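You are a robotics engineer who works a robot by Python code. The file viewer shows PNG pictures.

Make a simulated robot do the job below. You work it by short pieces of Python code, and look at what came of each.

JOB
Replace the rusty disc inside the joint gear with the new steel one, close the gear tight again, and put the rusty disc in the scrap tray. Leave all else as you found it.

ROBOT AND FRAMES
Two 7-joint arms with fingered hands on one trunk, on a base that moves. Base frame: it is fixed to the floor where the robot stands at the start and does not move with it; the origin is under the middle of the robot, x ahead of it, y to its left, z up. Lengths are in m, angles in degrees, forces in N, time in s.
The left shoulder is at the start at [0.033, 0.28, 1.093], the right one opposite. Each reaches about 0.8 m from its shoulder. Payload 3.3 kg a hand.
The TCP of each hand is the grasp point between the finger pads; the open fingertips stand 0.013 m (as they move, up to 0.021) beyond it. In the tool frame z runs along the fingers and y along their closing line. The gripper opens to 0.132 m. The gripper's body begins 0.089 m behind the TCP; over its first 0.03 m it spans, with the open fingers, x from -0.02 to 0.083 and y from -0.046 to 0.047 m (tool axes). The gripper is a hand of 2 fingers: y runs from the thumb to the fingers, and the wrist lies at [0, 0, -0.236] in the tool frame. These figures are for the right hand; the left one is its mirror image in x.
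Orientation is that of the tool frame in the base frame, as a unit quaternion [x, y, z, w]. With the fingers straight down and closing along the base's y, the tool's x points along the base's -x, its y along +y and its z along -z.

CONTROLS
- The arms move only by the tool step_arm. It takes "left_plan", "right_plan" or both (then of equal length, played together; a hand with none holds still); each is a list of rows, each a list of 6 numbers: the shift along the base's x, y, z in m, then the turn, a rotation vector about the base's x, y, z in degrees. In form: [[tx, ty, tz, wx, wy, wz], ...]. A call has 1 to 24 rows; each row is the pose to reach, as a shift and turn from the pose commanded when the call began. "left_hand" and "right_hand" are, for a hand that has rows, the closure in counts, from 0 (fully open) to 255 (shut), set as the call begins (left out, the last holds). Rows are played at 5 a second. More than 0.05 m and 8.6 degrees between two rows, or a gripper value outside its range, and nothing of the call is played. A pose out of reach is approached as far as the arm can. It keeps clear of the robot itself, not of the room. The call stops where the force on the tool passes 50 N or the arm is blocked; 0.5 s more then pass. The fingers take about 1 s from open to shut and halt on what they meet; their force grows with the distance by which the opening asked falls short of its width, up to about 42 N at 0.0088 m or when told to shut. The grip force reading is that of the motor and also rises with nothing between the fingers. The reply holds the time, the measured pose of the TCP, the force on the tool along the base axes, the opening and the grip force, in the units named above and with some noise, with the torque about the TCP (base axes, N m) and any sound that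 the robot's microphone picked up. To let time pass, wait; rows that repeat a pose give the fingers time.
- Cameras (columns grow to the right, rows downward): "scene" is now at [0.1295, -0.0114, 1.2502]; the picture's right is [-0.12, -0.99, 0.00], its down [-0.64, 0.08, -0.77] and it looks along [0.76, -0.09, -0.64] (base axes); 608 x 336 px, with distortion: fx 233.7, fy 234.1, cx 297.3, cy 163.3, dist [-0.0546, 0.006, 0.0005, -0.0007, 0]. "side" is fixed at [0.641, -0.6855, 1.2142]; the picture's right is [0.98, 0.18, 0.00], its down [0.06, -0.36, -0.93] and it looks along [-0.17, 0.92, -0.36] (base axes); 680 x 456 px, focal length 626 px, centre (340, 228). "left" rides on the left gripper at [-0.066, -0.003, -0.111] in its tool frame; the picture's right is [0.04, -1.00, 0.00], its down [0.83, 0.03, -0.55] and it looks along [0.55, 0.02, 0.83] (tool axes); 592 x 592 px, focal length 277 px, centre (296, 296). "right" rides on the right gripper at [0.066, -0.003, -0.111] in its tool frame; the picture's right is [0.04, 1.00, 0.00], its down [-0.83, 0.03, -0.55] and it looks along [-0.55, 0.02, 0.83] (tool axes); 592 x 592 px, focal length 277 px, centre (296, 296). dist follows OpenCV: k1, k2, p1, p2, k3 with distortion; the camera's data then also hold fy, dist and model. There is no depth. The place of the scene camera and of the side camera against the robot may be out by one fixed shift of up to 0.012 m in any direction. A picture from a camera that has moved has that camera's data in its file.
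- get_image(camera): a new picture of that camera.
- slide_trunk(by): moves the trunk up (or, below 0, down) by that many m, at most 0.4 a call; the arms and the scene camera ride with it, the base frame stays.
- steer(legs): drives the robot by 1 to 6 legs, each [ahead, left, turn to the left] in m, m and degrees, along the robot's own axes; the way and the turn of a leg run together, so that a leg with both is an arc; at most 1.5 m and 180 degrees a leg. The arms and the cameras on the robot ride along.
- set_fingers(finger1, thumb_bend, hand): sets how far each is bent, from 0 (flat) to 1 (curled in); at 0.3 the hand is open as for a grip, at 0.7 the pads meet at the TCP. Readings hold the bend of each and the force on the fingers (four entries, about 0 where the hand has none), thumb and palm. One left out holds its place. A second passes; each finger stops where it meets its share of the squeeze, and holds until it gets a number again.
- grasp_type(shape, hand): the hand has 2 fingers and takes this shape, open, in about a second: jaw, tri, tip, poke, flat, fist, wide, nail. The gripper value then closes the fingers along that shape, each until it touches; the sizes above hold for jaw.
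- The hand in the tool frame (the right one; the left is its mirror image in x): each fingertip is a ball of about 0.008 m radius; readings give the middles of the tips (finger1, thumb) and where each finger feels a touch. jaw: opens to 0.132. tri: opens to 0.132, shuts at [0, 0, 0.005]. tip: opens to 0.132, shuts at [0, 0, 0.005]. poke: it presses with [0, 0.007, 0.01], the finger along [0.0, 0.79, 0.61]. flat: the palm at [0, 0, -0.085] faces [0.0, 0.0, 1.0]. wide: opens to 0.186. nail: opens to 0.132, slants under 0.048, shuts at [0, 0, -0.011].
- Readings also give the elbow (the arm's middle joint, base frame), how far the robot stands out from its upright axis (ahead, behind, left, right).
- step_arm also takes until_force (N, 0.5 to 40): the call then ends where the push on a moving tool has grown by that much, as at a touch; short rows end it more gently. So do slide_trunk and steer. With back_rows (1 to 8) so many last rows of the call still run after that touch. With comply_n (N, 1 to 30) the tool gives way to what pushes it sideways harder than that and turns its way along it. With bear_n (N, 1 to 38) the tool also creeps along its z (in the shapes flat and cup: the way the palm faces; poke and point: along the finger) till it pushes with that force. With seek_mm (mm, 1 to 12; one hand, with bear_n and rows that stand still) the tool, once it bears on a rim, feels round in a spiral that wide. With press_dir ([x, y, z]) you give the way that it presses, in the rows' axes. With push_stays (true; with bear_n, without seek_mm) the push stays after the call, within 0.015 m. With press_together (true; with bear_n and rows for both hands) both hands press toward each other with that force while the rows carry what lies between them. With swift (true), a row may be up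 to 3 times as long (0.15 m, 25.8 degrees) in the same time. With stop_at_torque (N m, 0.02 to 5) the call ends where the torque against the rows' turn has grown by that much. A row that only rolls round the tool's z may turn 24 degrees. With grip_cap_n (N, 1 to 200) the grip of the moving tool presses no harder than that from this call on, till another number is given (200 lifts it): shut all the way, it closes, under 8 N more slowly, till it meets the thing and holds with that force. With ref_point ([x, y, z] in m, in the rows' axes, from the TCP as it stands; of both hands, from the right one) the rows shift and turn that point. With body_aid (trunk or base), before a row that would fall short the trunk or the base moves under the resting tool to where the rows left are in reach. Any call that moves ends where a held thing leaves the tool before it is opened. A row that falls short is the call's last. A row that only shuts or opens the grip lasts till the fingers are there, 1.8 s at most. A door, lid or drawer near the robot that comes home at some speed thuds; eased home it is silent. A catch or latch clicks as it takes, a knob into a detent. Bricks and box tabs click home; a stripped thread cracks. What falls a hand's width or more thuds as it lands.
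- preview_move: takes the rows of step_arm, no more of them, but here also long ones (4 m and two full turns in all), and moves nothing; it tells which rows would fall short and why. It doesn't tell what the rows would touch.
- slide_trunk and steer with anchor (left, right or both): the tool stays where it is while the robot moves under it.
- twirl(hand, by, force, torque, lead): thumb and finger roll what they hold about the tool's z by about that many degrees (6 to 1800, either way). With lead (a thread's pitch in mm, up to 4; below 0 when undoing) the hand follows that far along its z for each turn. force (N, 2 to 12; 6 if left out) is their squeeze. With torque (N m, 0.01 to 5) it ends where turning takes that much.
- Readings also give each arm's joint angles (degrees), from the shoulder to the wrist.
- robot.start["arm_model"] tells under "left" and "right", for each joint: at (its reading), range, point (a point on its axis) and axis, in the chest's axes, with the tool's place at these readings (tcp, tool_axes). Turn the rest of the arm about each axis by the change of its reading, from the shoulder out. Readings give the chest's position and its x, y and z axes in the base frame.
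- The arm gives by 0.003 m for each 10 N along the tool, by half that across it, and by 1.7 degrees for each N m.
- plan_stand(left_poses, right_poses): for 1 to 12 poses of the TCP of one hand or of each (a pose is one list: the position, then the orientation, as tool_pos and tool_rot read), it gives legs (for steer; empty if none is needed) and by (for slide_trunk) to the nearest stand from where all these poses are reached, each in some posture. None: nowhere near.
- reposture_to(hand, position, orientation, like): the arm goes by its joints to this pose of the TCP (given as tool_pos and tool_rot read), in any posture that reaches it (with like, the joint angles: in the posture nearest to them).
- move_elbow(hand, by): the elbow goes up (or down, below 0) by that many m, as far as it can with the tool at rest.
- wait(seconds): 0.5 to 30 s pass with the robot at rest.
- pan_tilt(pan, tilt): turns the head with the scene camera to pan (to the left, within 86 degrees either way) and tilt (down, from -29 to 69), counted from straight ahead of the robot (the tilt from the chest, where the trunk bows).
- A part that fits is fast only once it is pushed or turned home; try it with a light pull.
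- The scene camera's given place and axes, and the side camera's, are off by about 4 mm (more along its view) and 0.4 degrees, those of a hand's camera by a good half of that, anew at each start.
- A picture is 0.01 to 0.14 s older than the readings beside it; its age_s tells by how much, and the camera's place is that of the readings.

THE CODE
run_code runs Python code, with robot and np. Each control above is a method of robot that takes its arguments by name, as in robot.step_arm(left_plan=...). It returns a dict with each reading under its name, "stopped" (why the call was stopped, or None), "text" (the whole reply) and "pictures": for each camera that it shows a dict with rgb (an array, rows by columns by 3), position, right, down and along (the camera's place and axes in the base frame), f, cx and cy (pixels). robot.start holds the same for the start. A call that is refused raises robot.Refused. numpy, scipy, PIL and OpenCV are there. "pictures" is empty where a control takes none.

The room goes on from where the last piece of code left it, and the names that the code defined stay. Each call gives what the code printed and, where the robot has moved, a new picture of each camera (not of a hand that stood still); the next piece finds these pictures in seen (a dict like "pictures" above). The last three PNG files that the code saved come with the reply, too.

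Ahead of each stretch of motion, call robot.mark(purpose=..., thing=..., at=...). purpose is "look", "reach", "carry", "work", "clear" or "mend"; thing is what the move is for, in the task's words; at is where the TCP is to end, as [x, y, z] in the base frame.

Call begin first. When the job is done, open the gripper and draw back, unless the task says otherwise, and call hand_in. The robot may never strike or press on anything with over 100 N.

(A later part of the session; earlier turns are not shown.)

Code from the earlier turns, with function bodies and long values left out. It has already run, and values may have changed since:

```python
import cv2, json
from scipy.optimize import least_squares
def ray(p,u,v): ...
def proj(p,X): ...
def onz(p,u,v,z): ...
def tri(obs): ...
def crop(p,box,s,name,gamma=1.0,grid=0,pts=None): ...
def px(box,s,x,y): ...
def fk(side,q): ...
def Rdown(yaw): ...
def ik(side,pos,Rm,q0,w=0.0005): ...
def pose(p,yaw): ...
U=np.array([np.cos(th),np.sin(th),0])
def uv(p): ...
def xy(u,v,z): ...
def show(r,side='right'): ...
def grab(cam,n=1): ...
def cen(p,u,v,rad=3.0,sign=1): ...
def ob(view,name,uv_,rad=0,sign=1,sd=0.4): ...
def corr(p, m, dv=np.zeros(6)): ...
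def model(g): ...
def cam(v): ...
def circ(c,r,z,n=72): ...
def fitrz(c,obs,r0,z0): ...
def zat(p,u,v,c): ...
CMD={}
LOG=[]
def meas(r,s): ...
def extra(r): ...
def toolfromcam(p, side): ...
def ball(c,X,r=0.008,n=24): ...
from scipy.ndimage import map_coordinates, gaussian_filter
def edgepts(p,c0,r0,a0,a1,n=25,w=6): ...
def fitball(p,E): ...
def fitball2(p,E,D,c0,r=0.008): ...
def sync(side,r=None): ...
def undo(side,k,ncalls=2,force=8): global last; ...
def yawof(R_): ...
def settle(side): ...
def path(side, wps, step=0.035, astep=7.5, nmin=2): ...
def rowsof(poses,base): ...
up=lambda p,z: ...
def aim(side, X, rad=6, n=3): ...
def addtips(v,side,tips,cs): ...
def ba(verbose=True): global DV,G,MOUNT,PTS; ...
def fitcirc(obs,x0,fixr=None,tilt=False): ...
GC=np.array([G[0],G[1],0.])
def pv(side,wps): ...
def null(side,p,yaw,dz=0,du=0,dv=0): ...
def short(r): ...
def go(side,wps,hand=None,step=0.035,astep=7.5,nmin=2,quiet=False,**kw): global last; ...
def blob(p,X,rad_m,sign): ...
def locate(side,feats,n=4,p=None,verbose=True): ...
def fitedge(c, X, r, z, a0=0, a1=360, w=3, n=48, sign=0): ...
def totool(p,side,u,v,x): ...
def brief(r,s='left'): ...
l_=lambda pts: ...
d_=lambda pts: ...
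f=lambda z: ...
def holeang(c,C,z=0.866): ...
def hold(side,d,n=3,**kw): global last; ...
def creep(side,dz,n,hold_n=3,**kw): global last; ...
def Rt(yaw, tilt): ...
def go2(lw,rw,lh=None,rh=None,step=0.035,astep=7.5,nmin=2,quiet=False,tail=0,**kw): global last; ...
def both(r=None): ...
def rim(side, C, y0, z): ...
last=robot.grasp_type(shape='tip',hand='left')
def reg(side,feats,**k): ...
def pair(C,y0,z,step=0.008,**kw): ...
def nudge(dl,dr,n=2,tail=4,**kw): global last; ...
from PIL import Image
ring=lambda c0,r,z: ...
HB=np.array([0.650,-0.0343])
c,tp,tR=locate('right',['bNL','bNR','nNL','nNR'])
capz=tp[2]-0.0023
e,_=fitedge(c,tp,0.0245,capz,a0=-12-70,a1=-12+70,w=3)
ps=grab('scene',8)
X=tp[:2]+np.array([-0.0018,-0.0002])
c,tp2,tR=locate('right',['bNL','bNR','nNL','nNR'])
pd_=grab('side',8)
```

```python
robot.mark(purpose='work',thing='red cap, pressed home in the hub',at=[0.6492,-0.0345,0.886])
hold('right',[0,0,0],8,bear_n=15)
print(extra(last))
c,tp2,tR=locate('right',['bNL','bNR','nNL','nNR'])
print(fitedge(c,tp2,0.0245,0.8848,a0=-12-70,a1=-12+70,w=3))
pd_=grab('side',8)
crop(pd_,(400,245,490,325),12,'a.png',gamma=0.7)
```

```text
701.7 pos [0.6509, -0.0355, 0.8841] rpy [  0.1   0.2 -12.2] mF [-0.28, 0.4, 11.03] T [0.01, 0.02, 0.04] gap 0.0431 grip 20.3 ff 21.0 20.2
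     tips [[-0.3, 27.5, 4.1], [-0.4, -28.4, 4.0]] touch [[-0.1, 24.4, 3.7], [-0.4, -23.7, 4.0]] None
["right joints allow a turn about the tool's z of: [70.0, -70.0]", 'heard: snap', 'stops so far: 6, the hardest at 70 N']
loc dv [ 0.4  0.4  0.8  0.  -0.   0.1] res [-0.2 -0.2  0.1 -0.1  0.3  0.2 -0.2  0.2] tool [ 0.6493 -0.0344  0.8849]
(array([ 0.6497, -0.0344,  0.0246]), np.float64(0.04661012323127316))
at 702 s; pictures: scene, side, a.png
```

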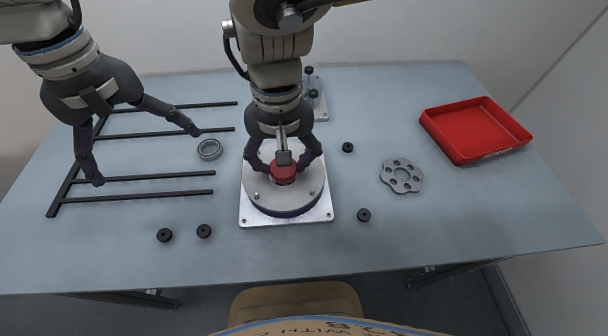

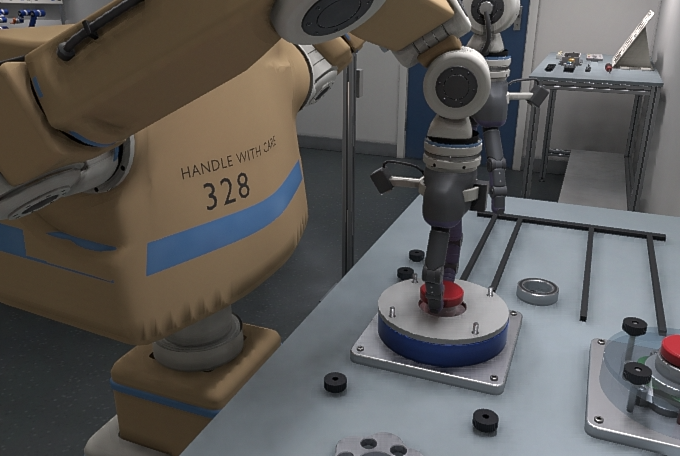

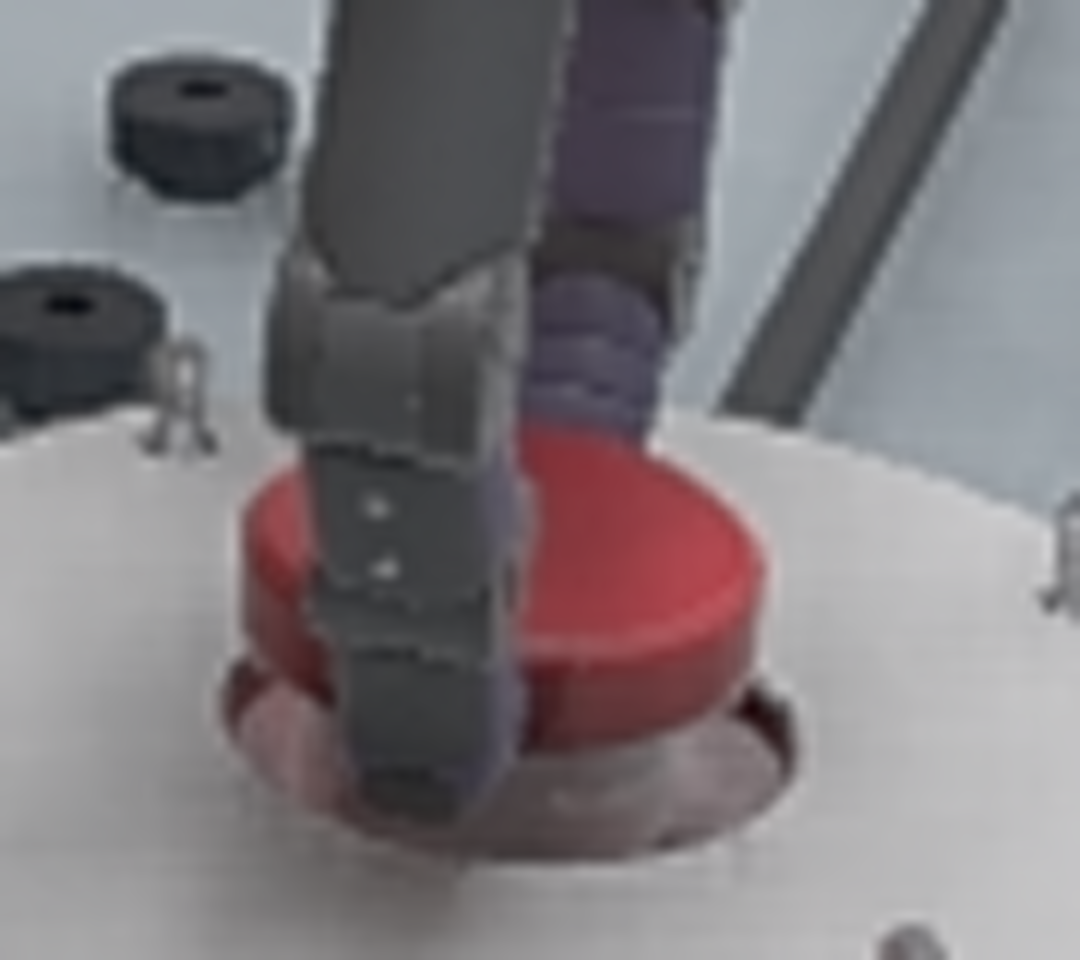

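```python
robot.mark(purpose='carry',thing='hub and cover, lifted off the gear by the cap',at=[0.6493,-0.0344,0.94])
CMD['right']=(tp2.copy(),CMD['right'][1])
creep('right',0.008,5,3)
print(extra(last))
c,tp2,tR=locate('right',['bNL','bNR','nNL','nNR'])
pd_=grab('side',8)
crop(pd_,(360,250,530,385),6,'a.png',gamma=0.7)
```

```text
703.4 pos [0.6489, -0.0351, 0.8867] mF [1.3, 0.93, -1.79] T [0.04, 0.0, -0.03] gap 0.0428 grip 20.4 ff 18.7 18.0
     tips [[-0.3, 27.5, 4.1], [-0.4, -28.4, 4.0]] touch [[0.2, 24.7, 4.5], [-0.4, -24.1, 4.3]] None
["right joints allow a turn about the tool's z of: [70.0, -110.0]", 'stops so far: 6, the hardest at 70 N']
loc dv [ 0.7 -0.1  0.1 -0.1  0.  -0.2] res [-0.3 -0.1  0.1 -0.3  0.2  0.3 -0.1  0.1] tool [ 0.649  -0.0346  0.8867]
at 703 s; pictures: scene, side, a.png
```

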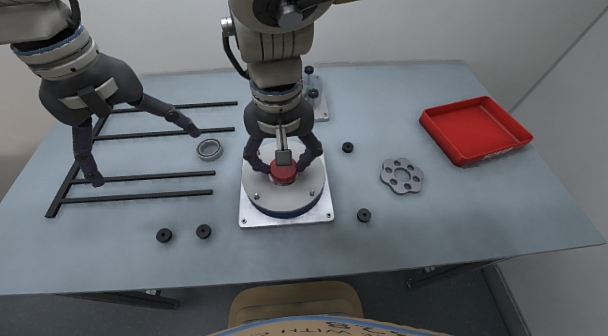

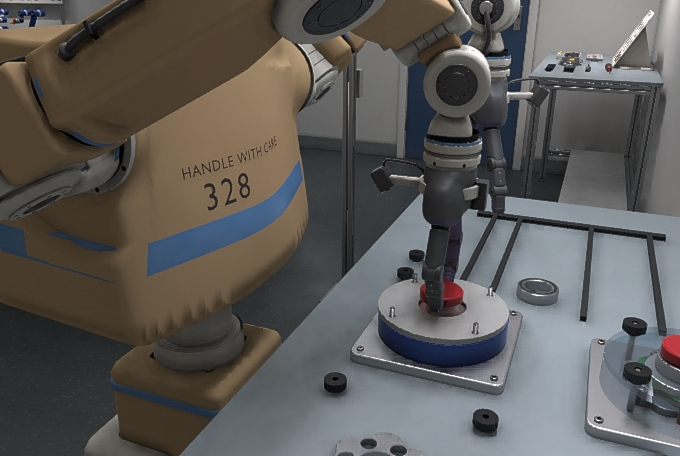

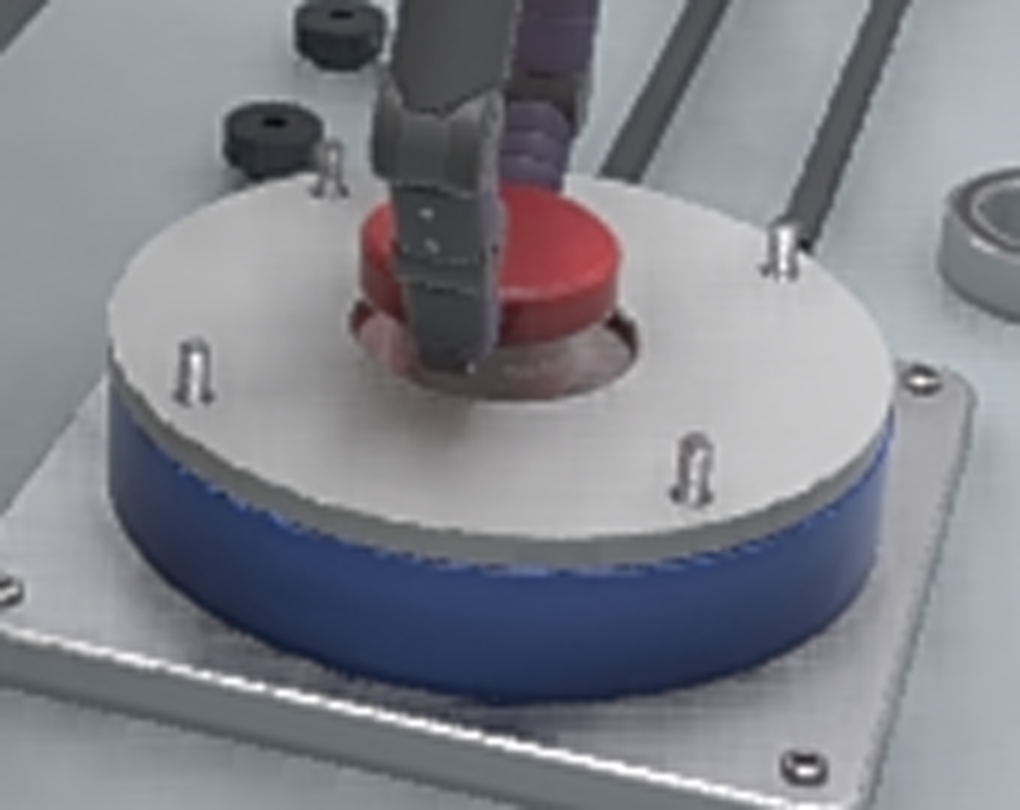

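```python
CMD['right']=(tp2+np.array([0,0,0.0005]),CMD['right'][1])
creep('right',0.008,5,3)
print(extra(last))
c,tp2,tR=locate('right',['bNL','bNR'])
pd_=grab('side',8)
crop(pd_,(360,250,530,385),6,'a.png',gamma=0.7)
```

```text
705.1 pos [0.6506, -0.0368, 0.8932] mF [0.01, 0.45, -4.62] T [-0.02, -0.04, 0.0] gap 0.0425 grip 20.1 ff 17.8 17.6
     tips [[-0.3, 27.5, 4.1], [-0.4, -28.4, 4.0]] touch [[-0.1, 25.0, 4.0], [0.3, -23.6, 3.9]] None
["right joints allow a turn about the tool's z of: [80.0, -140.0]", 'stops so far: 6, the hardest at 70 N']
loc dv [ 1.1 -0.2  0.1 -0.  -0.1  0.1] res [ 0.1  0.  -0.1  0.1] tool [ 0.6497 -0.0353  0.8933]
at 705 s; pictures: scene, right, side, a.png
```

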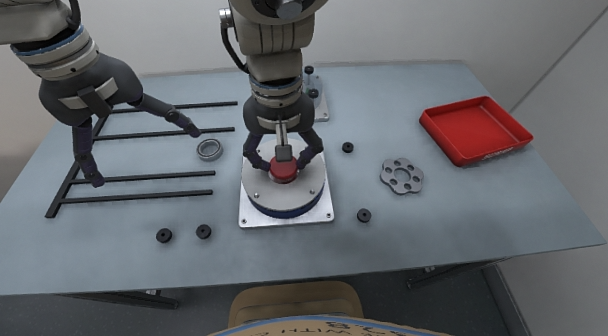

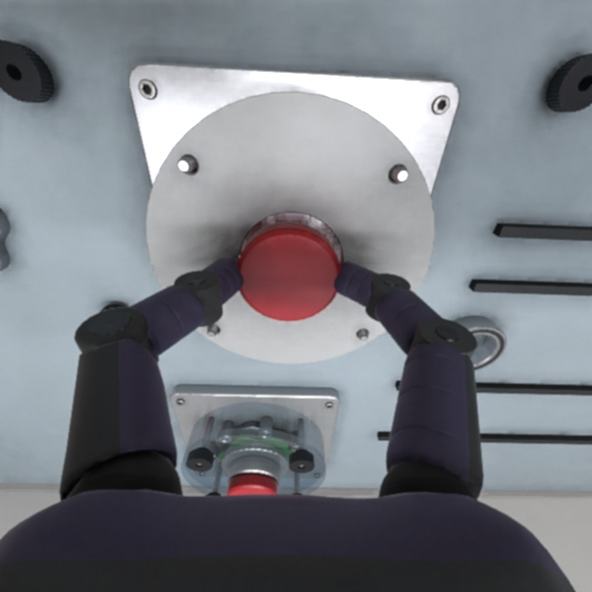

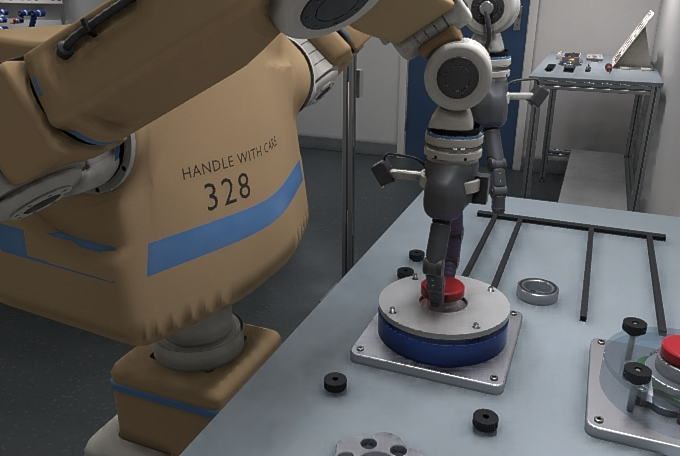

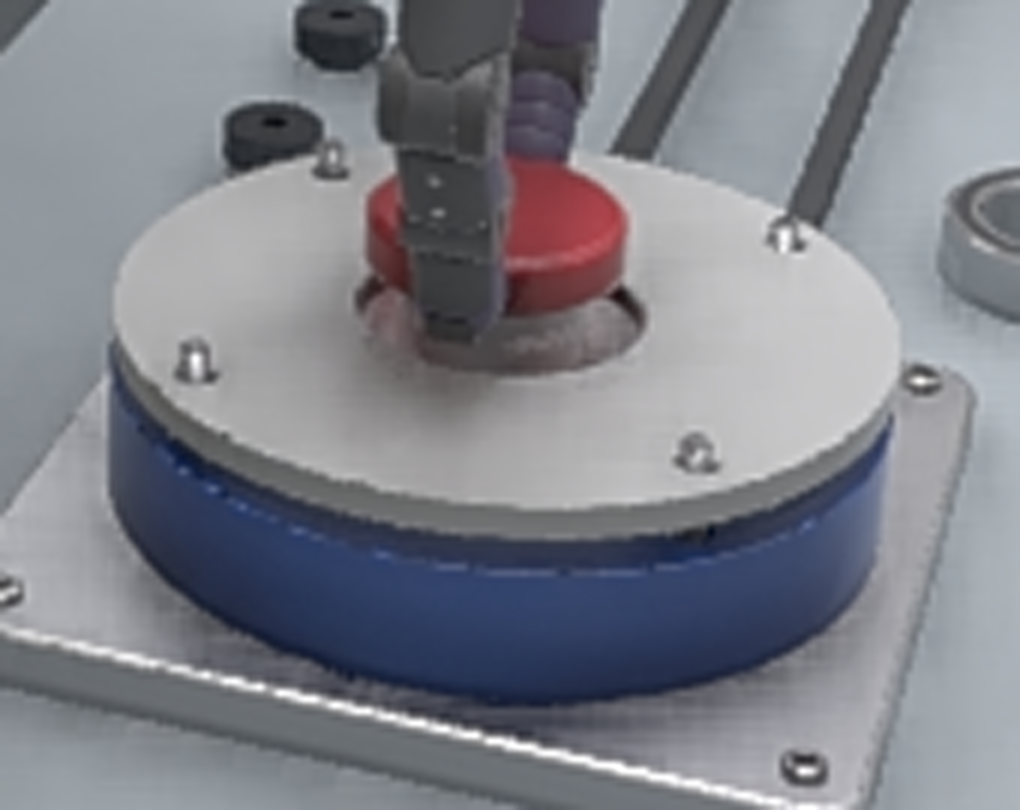

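```python
P0=tp2.copy(); CMD['right']=(tp2.copy(),CMD['right'][1])
go('right',[(P0+[0,0,0.016],None,0.003),(P0+[0,0,0.05],None,0.006)],until_force=3.5)
print(extra(last))
pd_=grab('side',8)
crop(pd_,(350,200,540,385),6,'a.png',gamma=0.7)
ps=grab('scene',8)
crop(ps,(230,110,340,235),8,'b.png',gamma=0.7)
```

```text
t 708.4 stopped None
right pos [ 0.6488 -0.0356  0.9446] rpy [ -0.    0.5 -11.9] F [0.9, -0.4, -4.5] T [0.03, 0.0, 0.02] gap 0.0425 grip 20.2
   q [136.1, -11.1, -106.9, 84.1, -68.1, 44.0, 97.4] tips [[-0.0003, 0.0275, 0.0041], [-0.0004, -0.0284, 0.004]] ff [17.7, 0.0, 0.1, 0.0, 17.6, 0.0]
   err mm [-0.9 -0.3  1.3] ['stops so far: 6, the hardest at 70 N']
["right joints allow a turn about the tool's z of: [80.0, -190.0]", 'stops so far: 6, the hardest at 70 N']
at 709 s; pictures: scene, right, side, a.png, b.png
```

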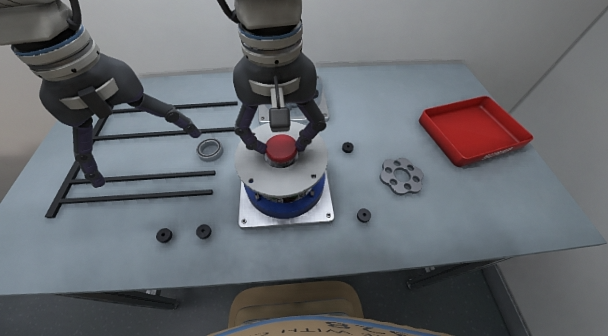

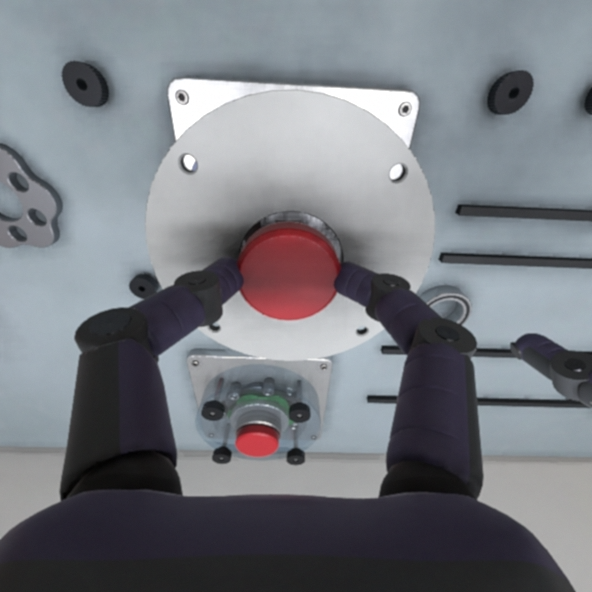

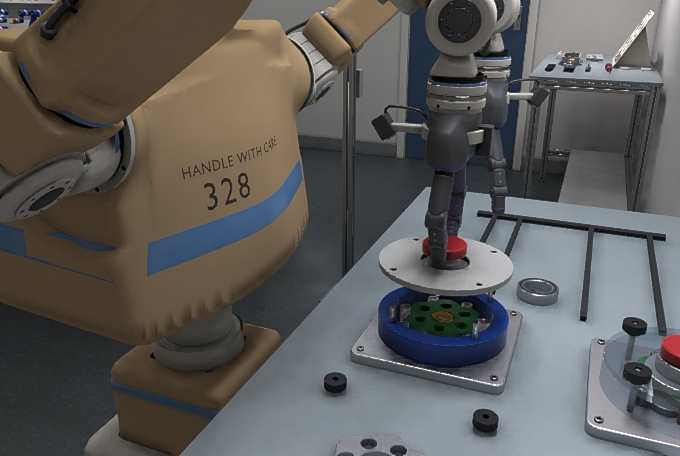

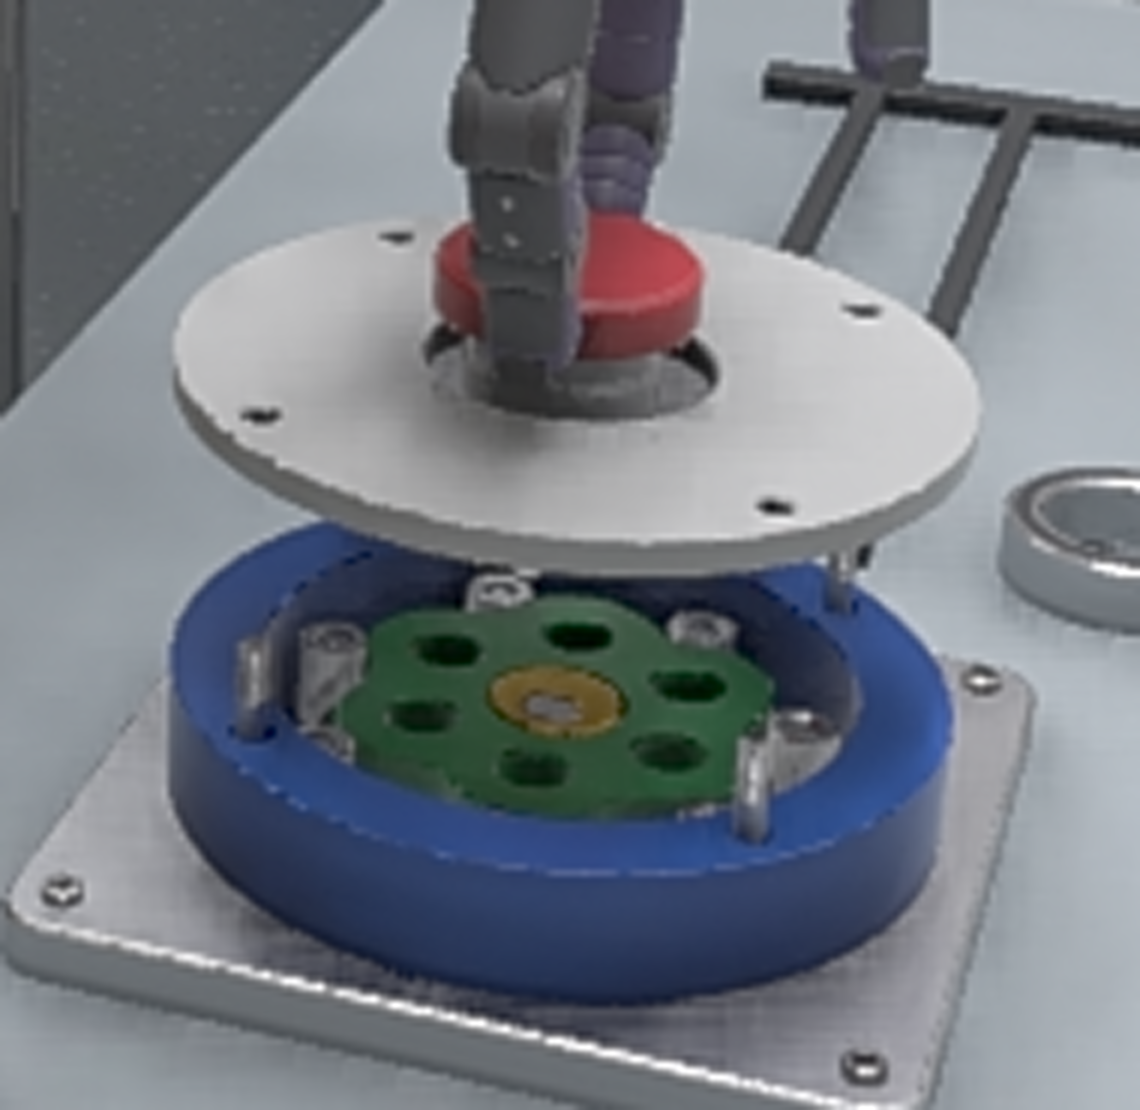

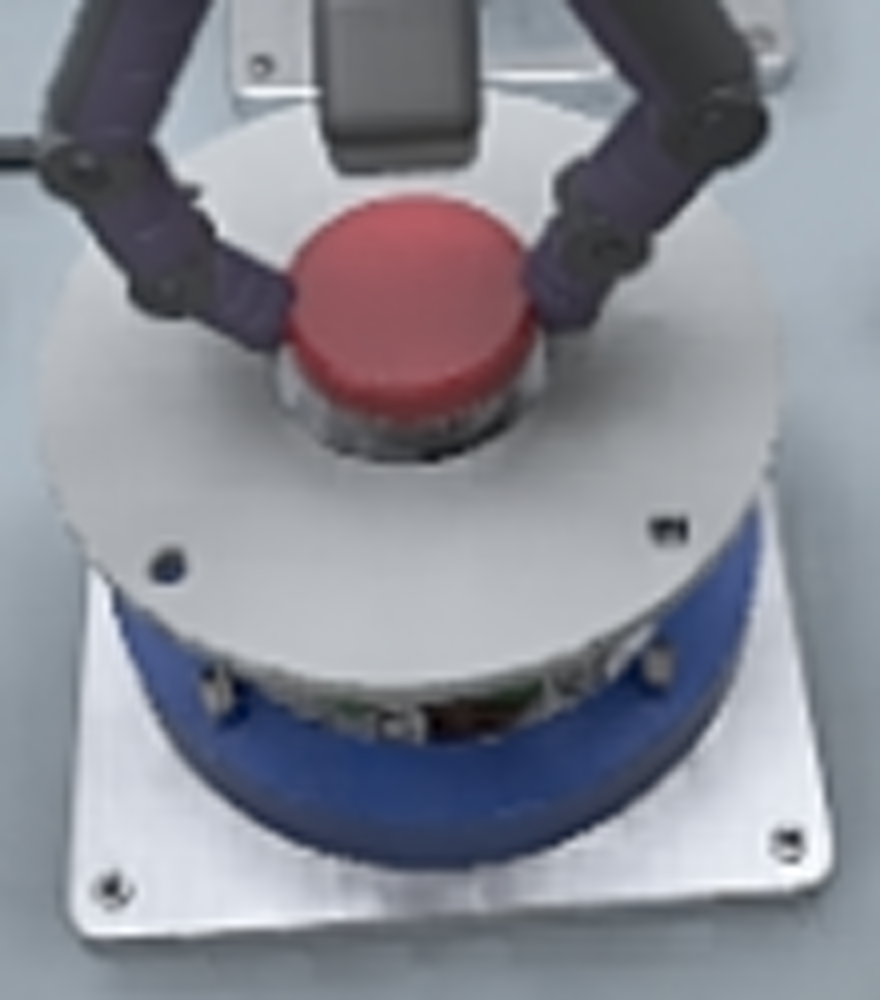

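```python
c,tp,tR=locate('right',['bNL','bNR'])
cd=corr(pd_,MOUNT['side'],DV['D0']); cs=corr(ps,MOUNT['scene'])
crop(c,(130,70,450,390),3.5,'a.png')
def edgepts(c,X,n,r,angs,w=4,sign=0):
    g=np.asarray(c['rgb'],float).mean(2); n=np.array(n)/np.linalg.norm(n); e1=np.cross([0,1,0],n); e1/=np.linalg.norm(e1); e2=np.cross(n,e1); out=[]
    for a_ in np.radians(angs):
        rs=r+np.linspace(-w,w,61)*1e-3; P3=X+np.outer(rs,np.cos(a_)*e1+np.sin(a_)*e2)
        q=proj(c,P3); pr=map_coordinates(g,[q[:,1],q[:,0]],order=3); d=np.gradient(gaussian_filter(pr,1.5))
        i=(np.abs(d) if sign==0 else sign*d).argmax(); out.append((c,*q[i]))
    return out
# holes in cover seen from side and hand cameras
hs={'NL':(350+395/6,200+236/6),'FL':(350+862/6,200+310/6),'FR':(350+775/6,200+507/6),'NR':(350+260/6,200+414/6)}
hr={'NR':(189.5,163),'NL':(397.5,172),'FL':(363,330.5),'FR':(215,328)}
for k in hs: print(k,tri([(cd,*hs[k]),(c,*hr[k])]))
```

```text
loc dv [ 1.4  1.1 -0.2  0.2 -0.2 -0.1] res [-0.   0.1  0.2 -0. ] tool [ 0.6491 -0.0339  0.9452]
NL (array([0.6147, 0.0221, 0.9233]), [0.0002, 0.0002])
FL (array([0.7067, 0.0038, 0.9219]), [0.0001, 0.0001])
FR (array([ 0.6876, -0.0882,  0.9229]), [0.0003, 0.0003])
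NR (array([ 0.5957, -0.0683,  0.9236]), [0.0003, 0.0003])
at 709 s; pictures: a.png
```

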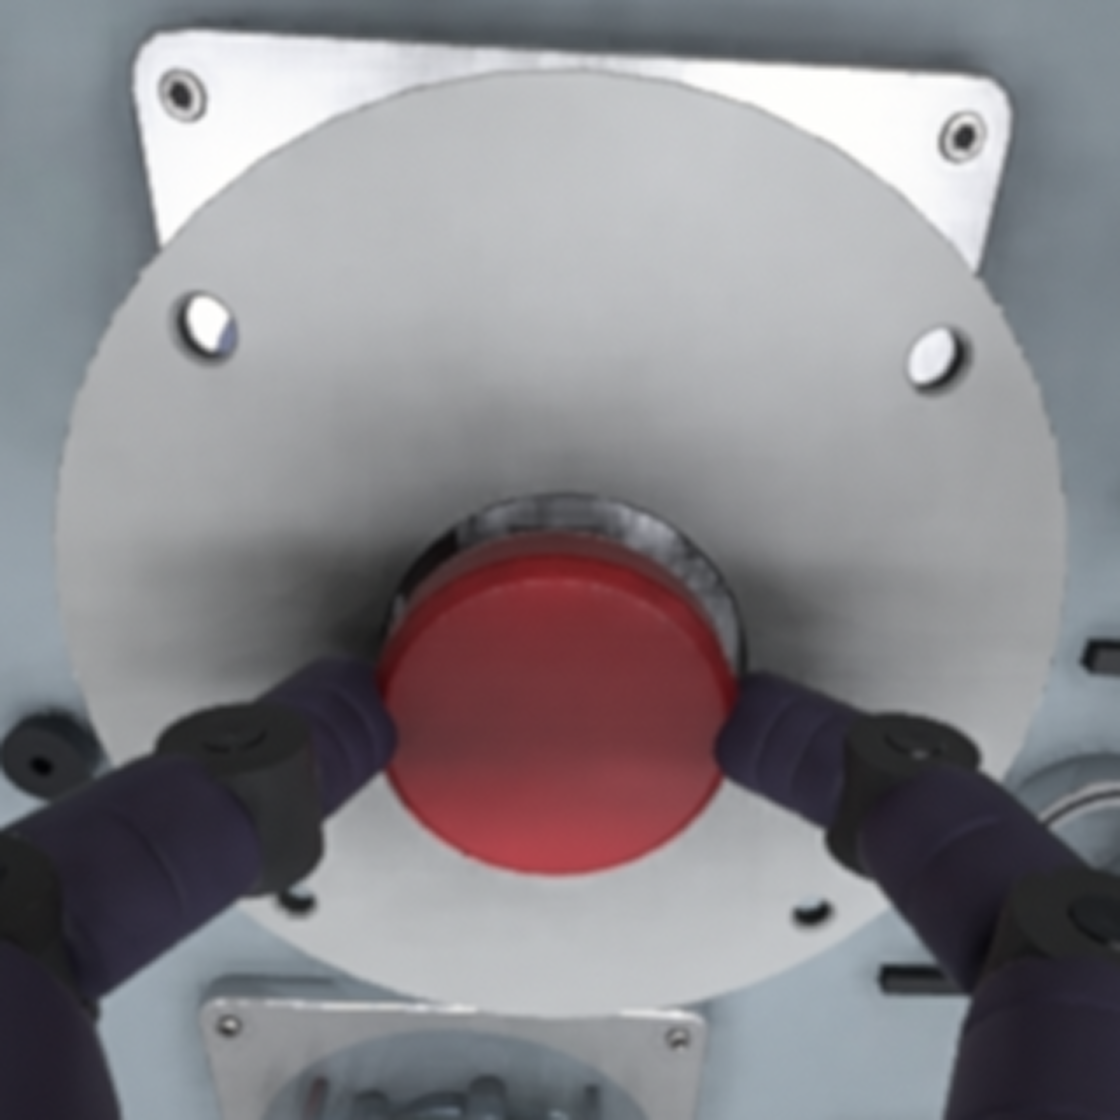

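```python
def intool(p,side='right'):
    c=corr(p,MOUNT[side]); tp,tR=toolfromcam(p,side)
    # camera in a frame where the tool sits at (0,0,0), straight down with yaw 0
    A=Rdown(0)*tR.inv(); q=dict(c); q['position']=A.apply(np.array(c['position'])-tp)
    for k in ('right','down','along'): q[k]=A.apply(c[k])
    return q
for r in LOG[-9:]:
    p=r['pictures'].get('right')
    if p is None: print(r['t'],'nopic'); continue
    q=intool(p)
    o=edgepts(q,np.array([0,0,-0.002]),[0,0,1],0.0245,np.linspace(-60,60,25),w=3)
    P=np.array([onz(q,u,v,-0.002) for _,u,v in o])
    o2=edgepts(q,np.array([0.001,0,-0.021]),[0,0,1],0.0746,np.r_[np.linspace(-20,20,9),np.linspace(70,130,13),np.linspace(230,290,13)],w=4)
    f=lambda x:[(np.hypot(*(onz(q,u,v,x[2])[:2]-x[:2]))-0.0746)*1000 for _,u,v in o2]
    s=least_squares(f,[0,0,-0.02],loss='cauchy',f_scale=0.2,x_scale=1e-3)
    print(r['t'],'cap far edge x',np.round(np.median(np.hypot(P[:,0],P[:,1]))*1000,2),'cover',np.round(s.x*1000,1),'gap',r['right_finger_gap'],r.get('right_touch'))
```

```text
691.0 nopic
692.5 nopic
696.2 nopic
697.2 nopic
699.9 nopic
701.7 nopic
703.4 nopic
705.1 nopic
708.4 nopic
at 709 s; pictures: none, as the robot has not moved
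```

```python
for zr in (0,-0.0023,-0.004):
    e,_=fitedge(c,tp,0.0245,tp[2]+zr,a0=-12-60,a1=-12+60,w=3); print(zr,np.round((e[:2]-tp[:2])*1000,2),np.round(e[2]*1000,2),'far',np.round(((e[:2]-tp[:2])@U[:2]+e[2])*1000,2))
print(last['right_touch'])
crop(pd_,(415,225,480,280),14,'a.png',gamma=0.7,pts=np.r_[proj(cd,ring(tp,.0245,tp[2]-0.001)),proj(cd,ring(tp,.0245,tp[2]-0.011))])
```

```text
0 [-0.91  0.19] 24.1 far 23.17
-0.0023 [ 0.32 -0.1 ] 24.64 far 24.97
-0.004 [ 1.23 -0.29] 25.04 far 26.3
[[-0.0002, 0.0249, 0.0035], [0.0006, -0.0241, 0.0038]]
at 709 s; pictures: a.png
```

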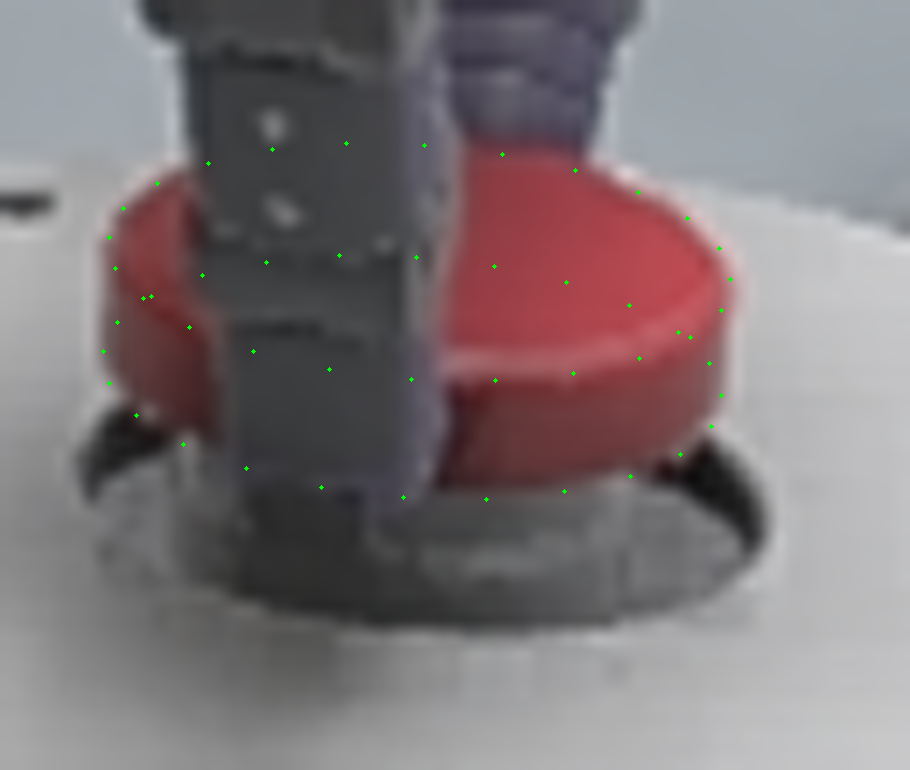

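```python
MUSH_OFF=dict(tool=tp.copy(),rot=tR)
PM=xy(0.782,-0.122,0.87)
robot.mark(purpose='carry',thing='hub and cover, to a free spot on the table',at=PM.tolist())
CMD['right']=(tp.copy(),CMD['right'][1])
go('right',[(xy(0.647,0.092,0.9455),None,0.012),(xy(0.69,-0.02,0.945),None,0.03),(xy(0.765,-0.108,0.935),None,0.03),(xy(0.782,-0.122,0.91),None,0.018),(xy(0.782,-0.122,0.888),None,0.012)],grip_cap_n=24)
go('right',[(xy(0.782,-0.122,0.858),None,0.003)],until_force=3.5)
print(last['right_touch'])
ps=grab('scene',8); pd_=grab('side',8)
crop(ps,(230,130,340,240),9,'b.png',gamma=0.7)
crop(pd_,(350,260,540,385),6,'a.png',gamma=0.7)
```

```text
t 712.7 stopped None
right pos [ 0.7375 -0.2887  0.8887] rpy [ -0.3   0.2 -12.5] F [-0.1, 0.3, -5.5] T [0.0, 0.01, 0.0] gap 0.0425 grip 24.1
   q [127.5, 11.8, -133.0, 75.2, -64.5, 40.2, 60.1] tips [[-0.0003, 0.0275, 0.0041], [-0.0004, -0.0284, 0.004]] ff [21.1, 0.0, 0.0, 0.1, 21.0, 0.0]
   err mm [-0.6 -2.9  0.7] ['stops so far: 6, the hardest at 70 N']
t 715.1 stopped stopped in row 9 (right hand): the force on the tool changed by as much as was asked; the commanded pose now lies on the row's line, as far along as the tool got
right pos [ 0.7389 -0.2878  0.8741] rpy [ -0.3   0.2 -12.5] F [-0.4, -0.4, -3.8] T [0.02, -0.01, 0.01] gap 0.0425 grip 23.4
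   q [124.1, 12.9, -129.4, 74.6, -67.1, 36.5, 59.0] tips [[-0.0003, 0.0275, 0.0041], [-0.0004, -0.0284, 0.004]] ff [21.4, 0.0, 0.0, 0.0, 21.5, 0.0]
   err mm [ 0.8 -2.  16.1] ['stops so far: 6, the hardest at 70 N', "stopped in row 9 (right hand): the force on the tool changed by as much as was asked; the commanded pose now lies on the row's line, as far along as the tool got"]
[[-0.0004, 0.0247, 0.0042], [0.0006, -0.0235, 0.0032]]
at 715 s; pictures: scene, right, side, b.png, a.png
```

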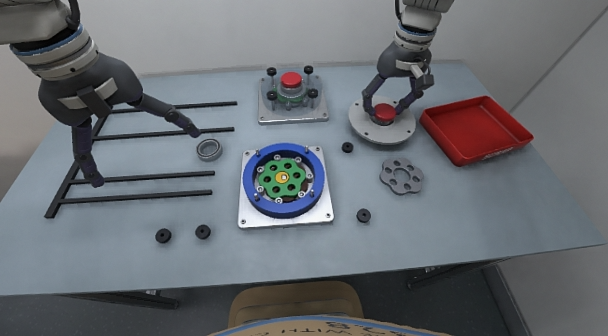

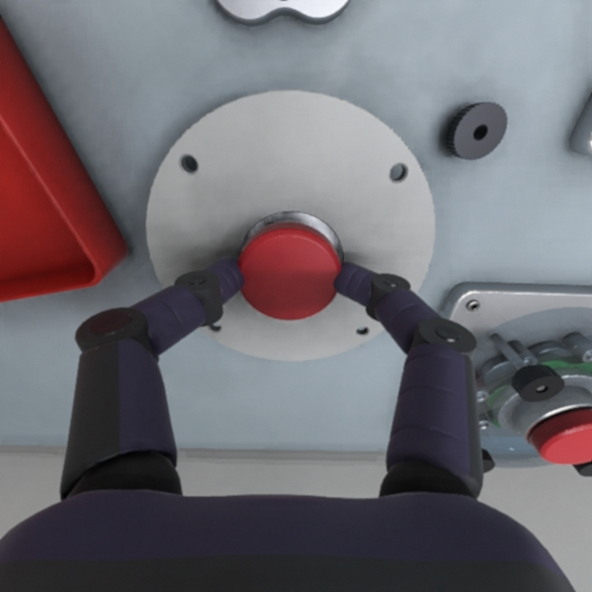

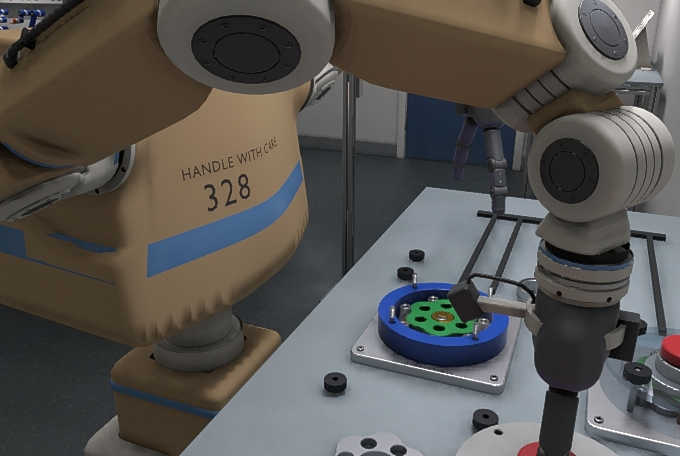

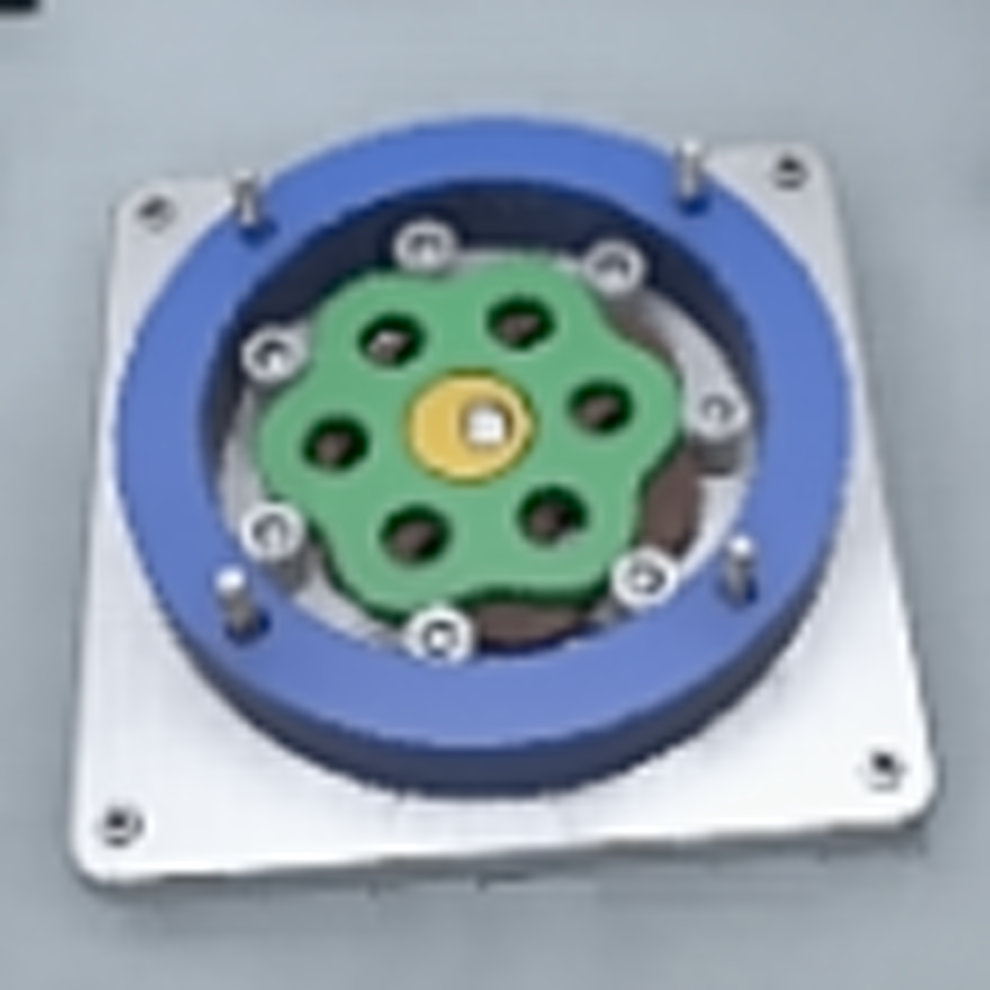

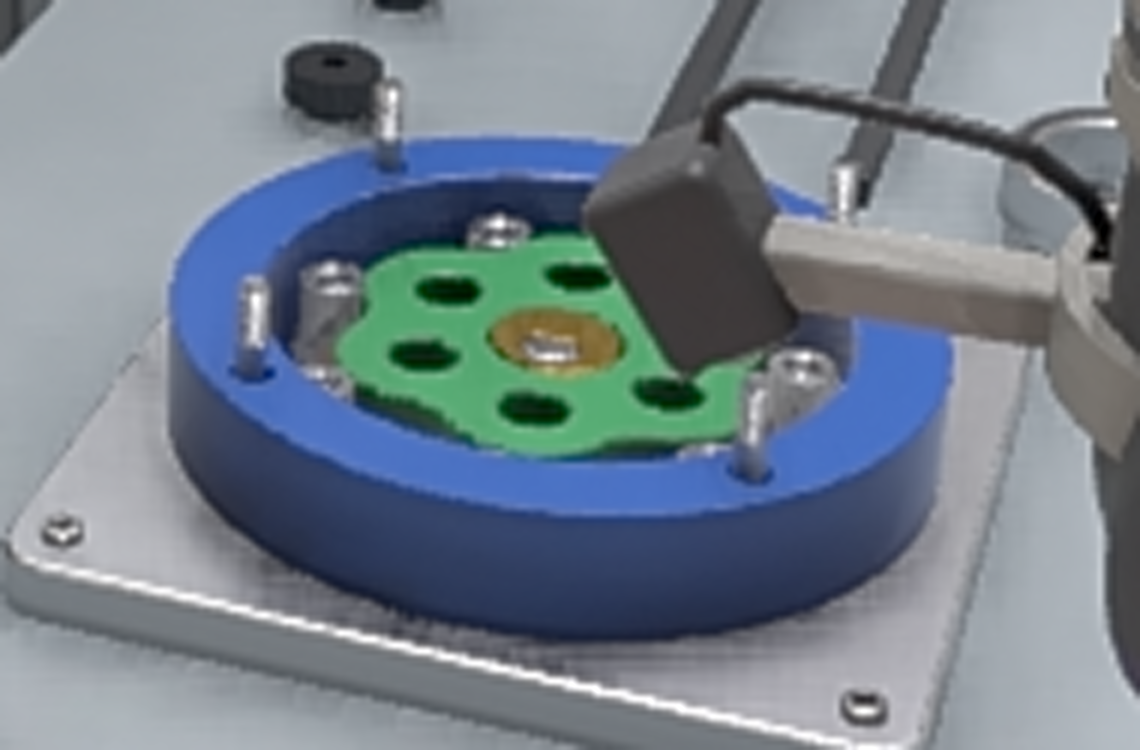

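```python
creep('right',-0.0015,1,2)
```

```text
715.8 pos [0.7387, -0.2879, 0.8737] mF [0.75, -0.92, -0.91] T [0.05, 0.04, -0.01] gap 0.0425 grip 24.0 ff 21.0 22.2
     tips [[-0.3, 27.5, 4.1], [-0.4, -28.4, 4.0]] touch [[0.1, 24.5, 3.6], [0.4, -23.5, 4.3]] None
at 716 s; pictures: scene, side
```

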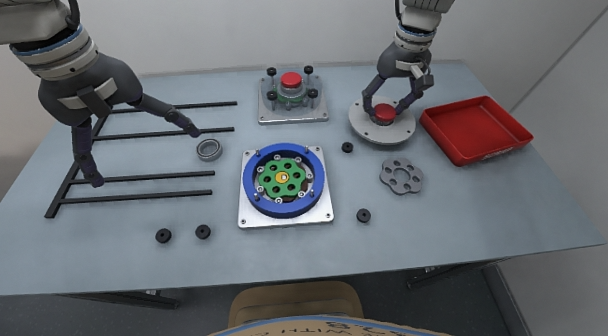

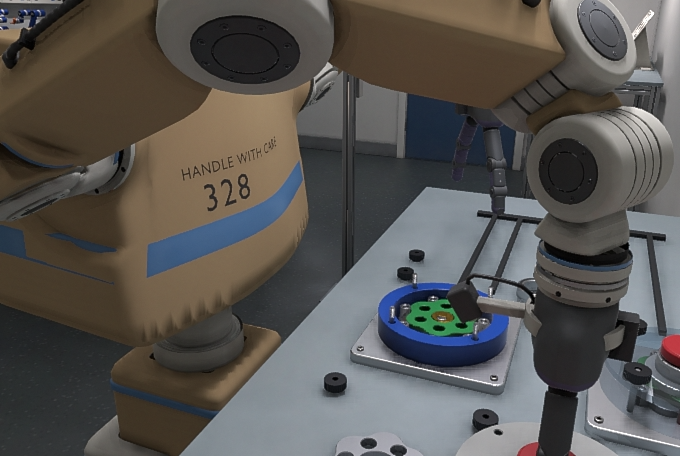

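```python
PMUSH=(np.array(meas(last,'right')[0]),CMD['right'][1]); print(PMUSH[0], toolfromcam(grab('right',1),'right')[0])
ps=grab('scene',16); pd_=grab('side',16); cs=corr(ps,MOUNT['scene']); cd=corr(pd_,MOUNT['side'],DV['D0'])
IN0=dict(cs=cs,cd=cd)
S=lambda x,y:(230+x/9-0.5,130+y/9-0.5)
D=lambda x,y:(350+x/6-0.5,260+y/6-0.5)
pairs={'pinNL':(S(271,531),D(331,275)),'pinFL':(S(271,353),D(498,229)),'pinFR':(S(615,265),D(803,366)),
 'hL':(S(336,443),D(449,289)),'hFL':(S(391,340),D(578,275)),'hNL':(S(415,534),D(424,354)),'hNR':(S(553,514),D(534,408)),'hR':(S(601,407),D(668,394)),'cam':(S(470,426),D(556,342)),'shaft':(S(486,426),D(550,347))}
for k,(a_,b_) in pairs.items():
    X,e=tri([(cs,*a_),(cd,*b_)]); d=X[:2]-GC[:2]; print(k,np.round(X,4),e,'r',round(np.hypot(*d)*1000,1),'ang',round(np.degrees(np.arctan2(d[1],d[0])),1))
def topview(c,X,z,half=0.08,n=960,name='t.png',gamma=0.8,draw=None):
    s=np.linspace(half,-half,n); xx,yy=np.meshgrid(s,s,indexing='ij')
    P=np.c_[X[0]+xx.ravel(),X[1]+yy.ravel(),np.full(n*n,z)]; q=proj(c,P)
    im=np.asarray(c['rgb'],float); a=np.stack([map_coordinates(im[...,k],[q[:,1],q[:,0]],order=3).reshape(n,n) for k in range(3)],-1)
    a=(255*(np.clip(a,0,255)/255)**gamma).astype(np.uint8).copy()
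    T=lambda P:(int(round((half-(P[1]-X[1]))/(2*half)*(n-1))),int(round((half-(P[0]-X[0]))/(2*half)*(n-1))))
    for m in range(-int(half*100),int(half*100)+1):
        u,v=T((X[0]+m/100,X[1]+m/100)); cv2.line(a,(u,0),(u,8),(255,255,0),1); cv2.line(a,(0,v),(8,v),(255,255,0),1)
        cv2.putText(a,str(m*10),(u-10,20),0,0.4,(255,255,0),1); cv2.putText(a,str(m*10),(10,v+4),0,0.4,(255,255,0),1)
    if draw is not None:
        for P in draw: cv2.circle(a,T(P),2,(255,0,255),-1)
    Image.fromarray(a).save(name); return a
topview(cs,GC,0.848,name='a.png'); topview(cd,GC,0.848,name='b.png');
```

```text
[ 0.7387 -0.2879  0.8737] [ 0.7372 -0.286   0.8725]
pinNL [0.6203 0.0067 0.851 ] [0.0172, 0.0172] r 51.8 ang 127.0
pinFL [ 0.6516 -0.0005  0.868 ] [0.0152, 0.0152] r 34.1 ang 89.8
pinFR [ 0.6876 -0.0684  0.8625] [0.0113, 0.0113] r 49.4 ang -43.0
hL [ 0.6402 -0.0078  0.8544] [0.0117, 0.0117] r 29.1 ang 112.7
hFL [ 0.6609 -0.0217  0.864 ] [0.0063, 0.0063] r 16.0 ang 53.9
hNL [ 0.631  -0.0171  0.8397] [0.0052, 0.0052] r 27.0 ang 139.4
hNR [ 0.6426 -0.0431  0.8372] [0.0074, 0.0074] r 12.2 ang -136.4
hR [ 0.6635 -0.0577  0.8483] [0.0119, 0.0119] r 26.0 ang -62.4
cam [ 0.6523 -0.032   0.8501] [0.0001, 0.0001] r 2.8 ang 72.3
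shaft [ 0.6512 -0.0351  0.8506] [0.0002, 0.0002] r 0.5 ang -125.4
at 716 s; pictures: a.png, b.png
```

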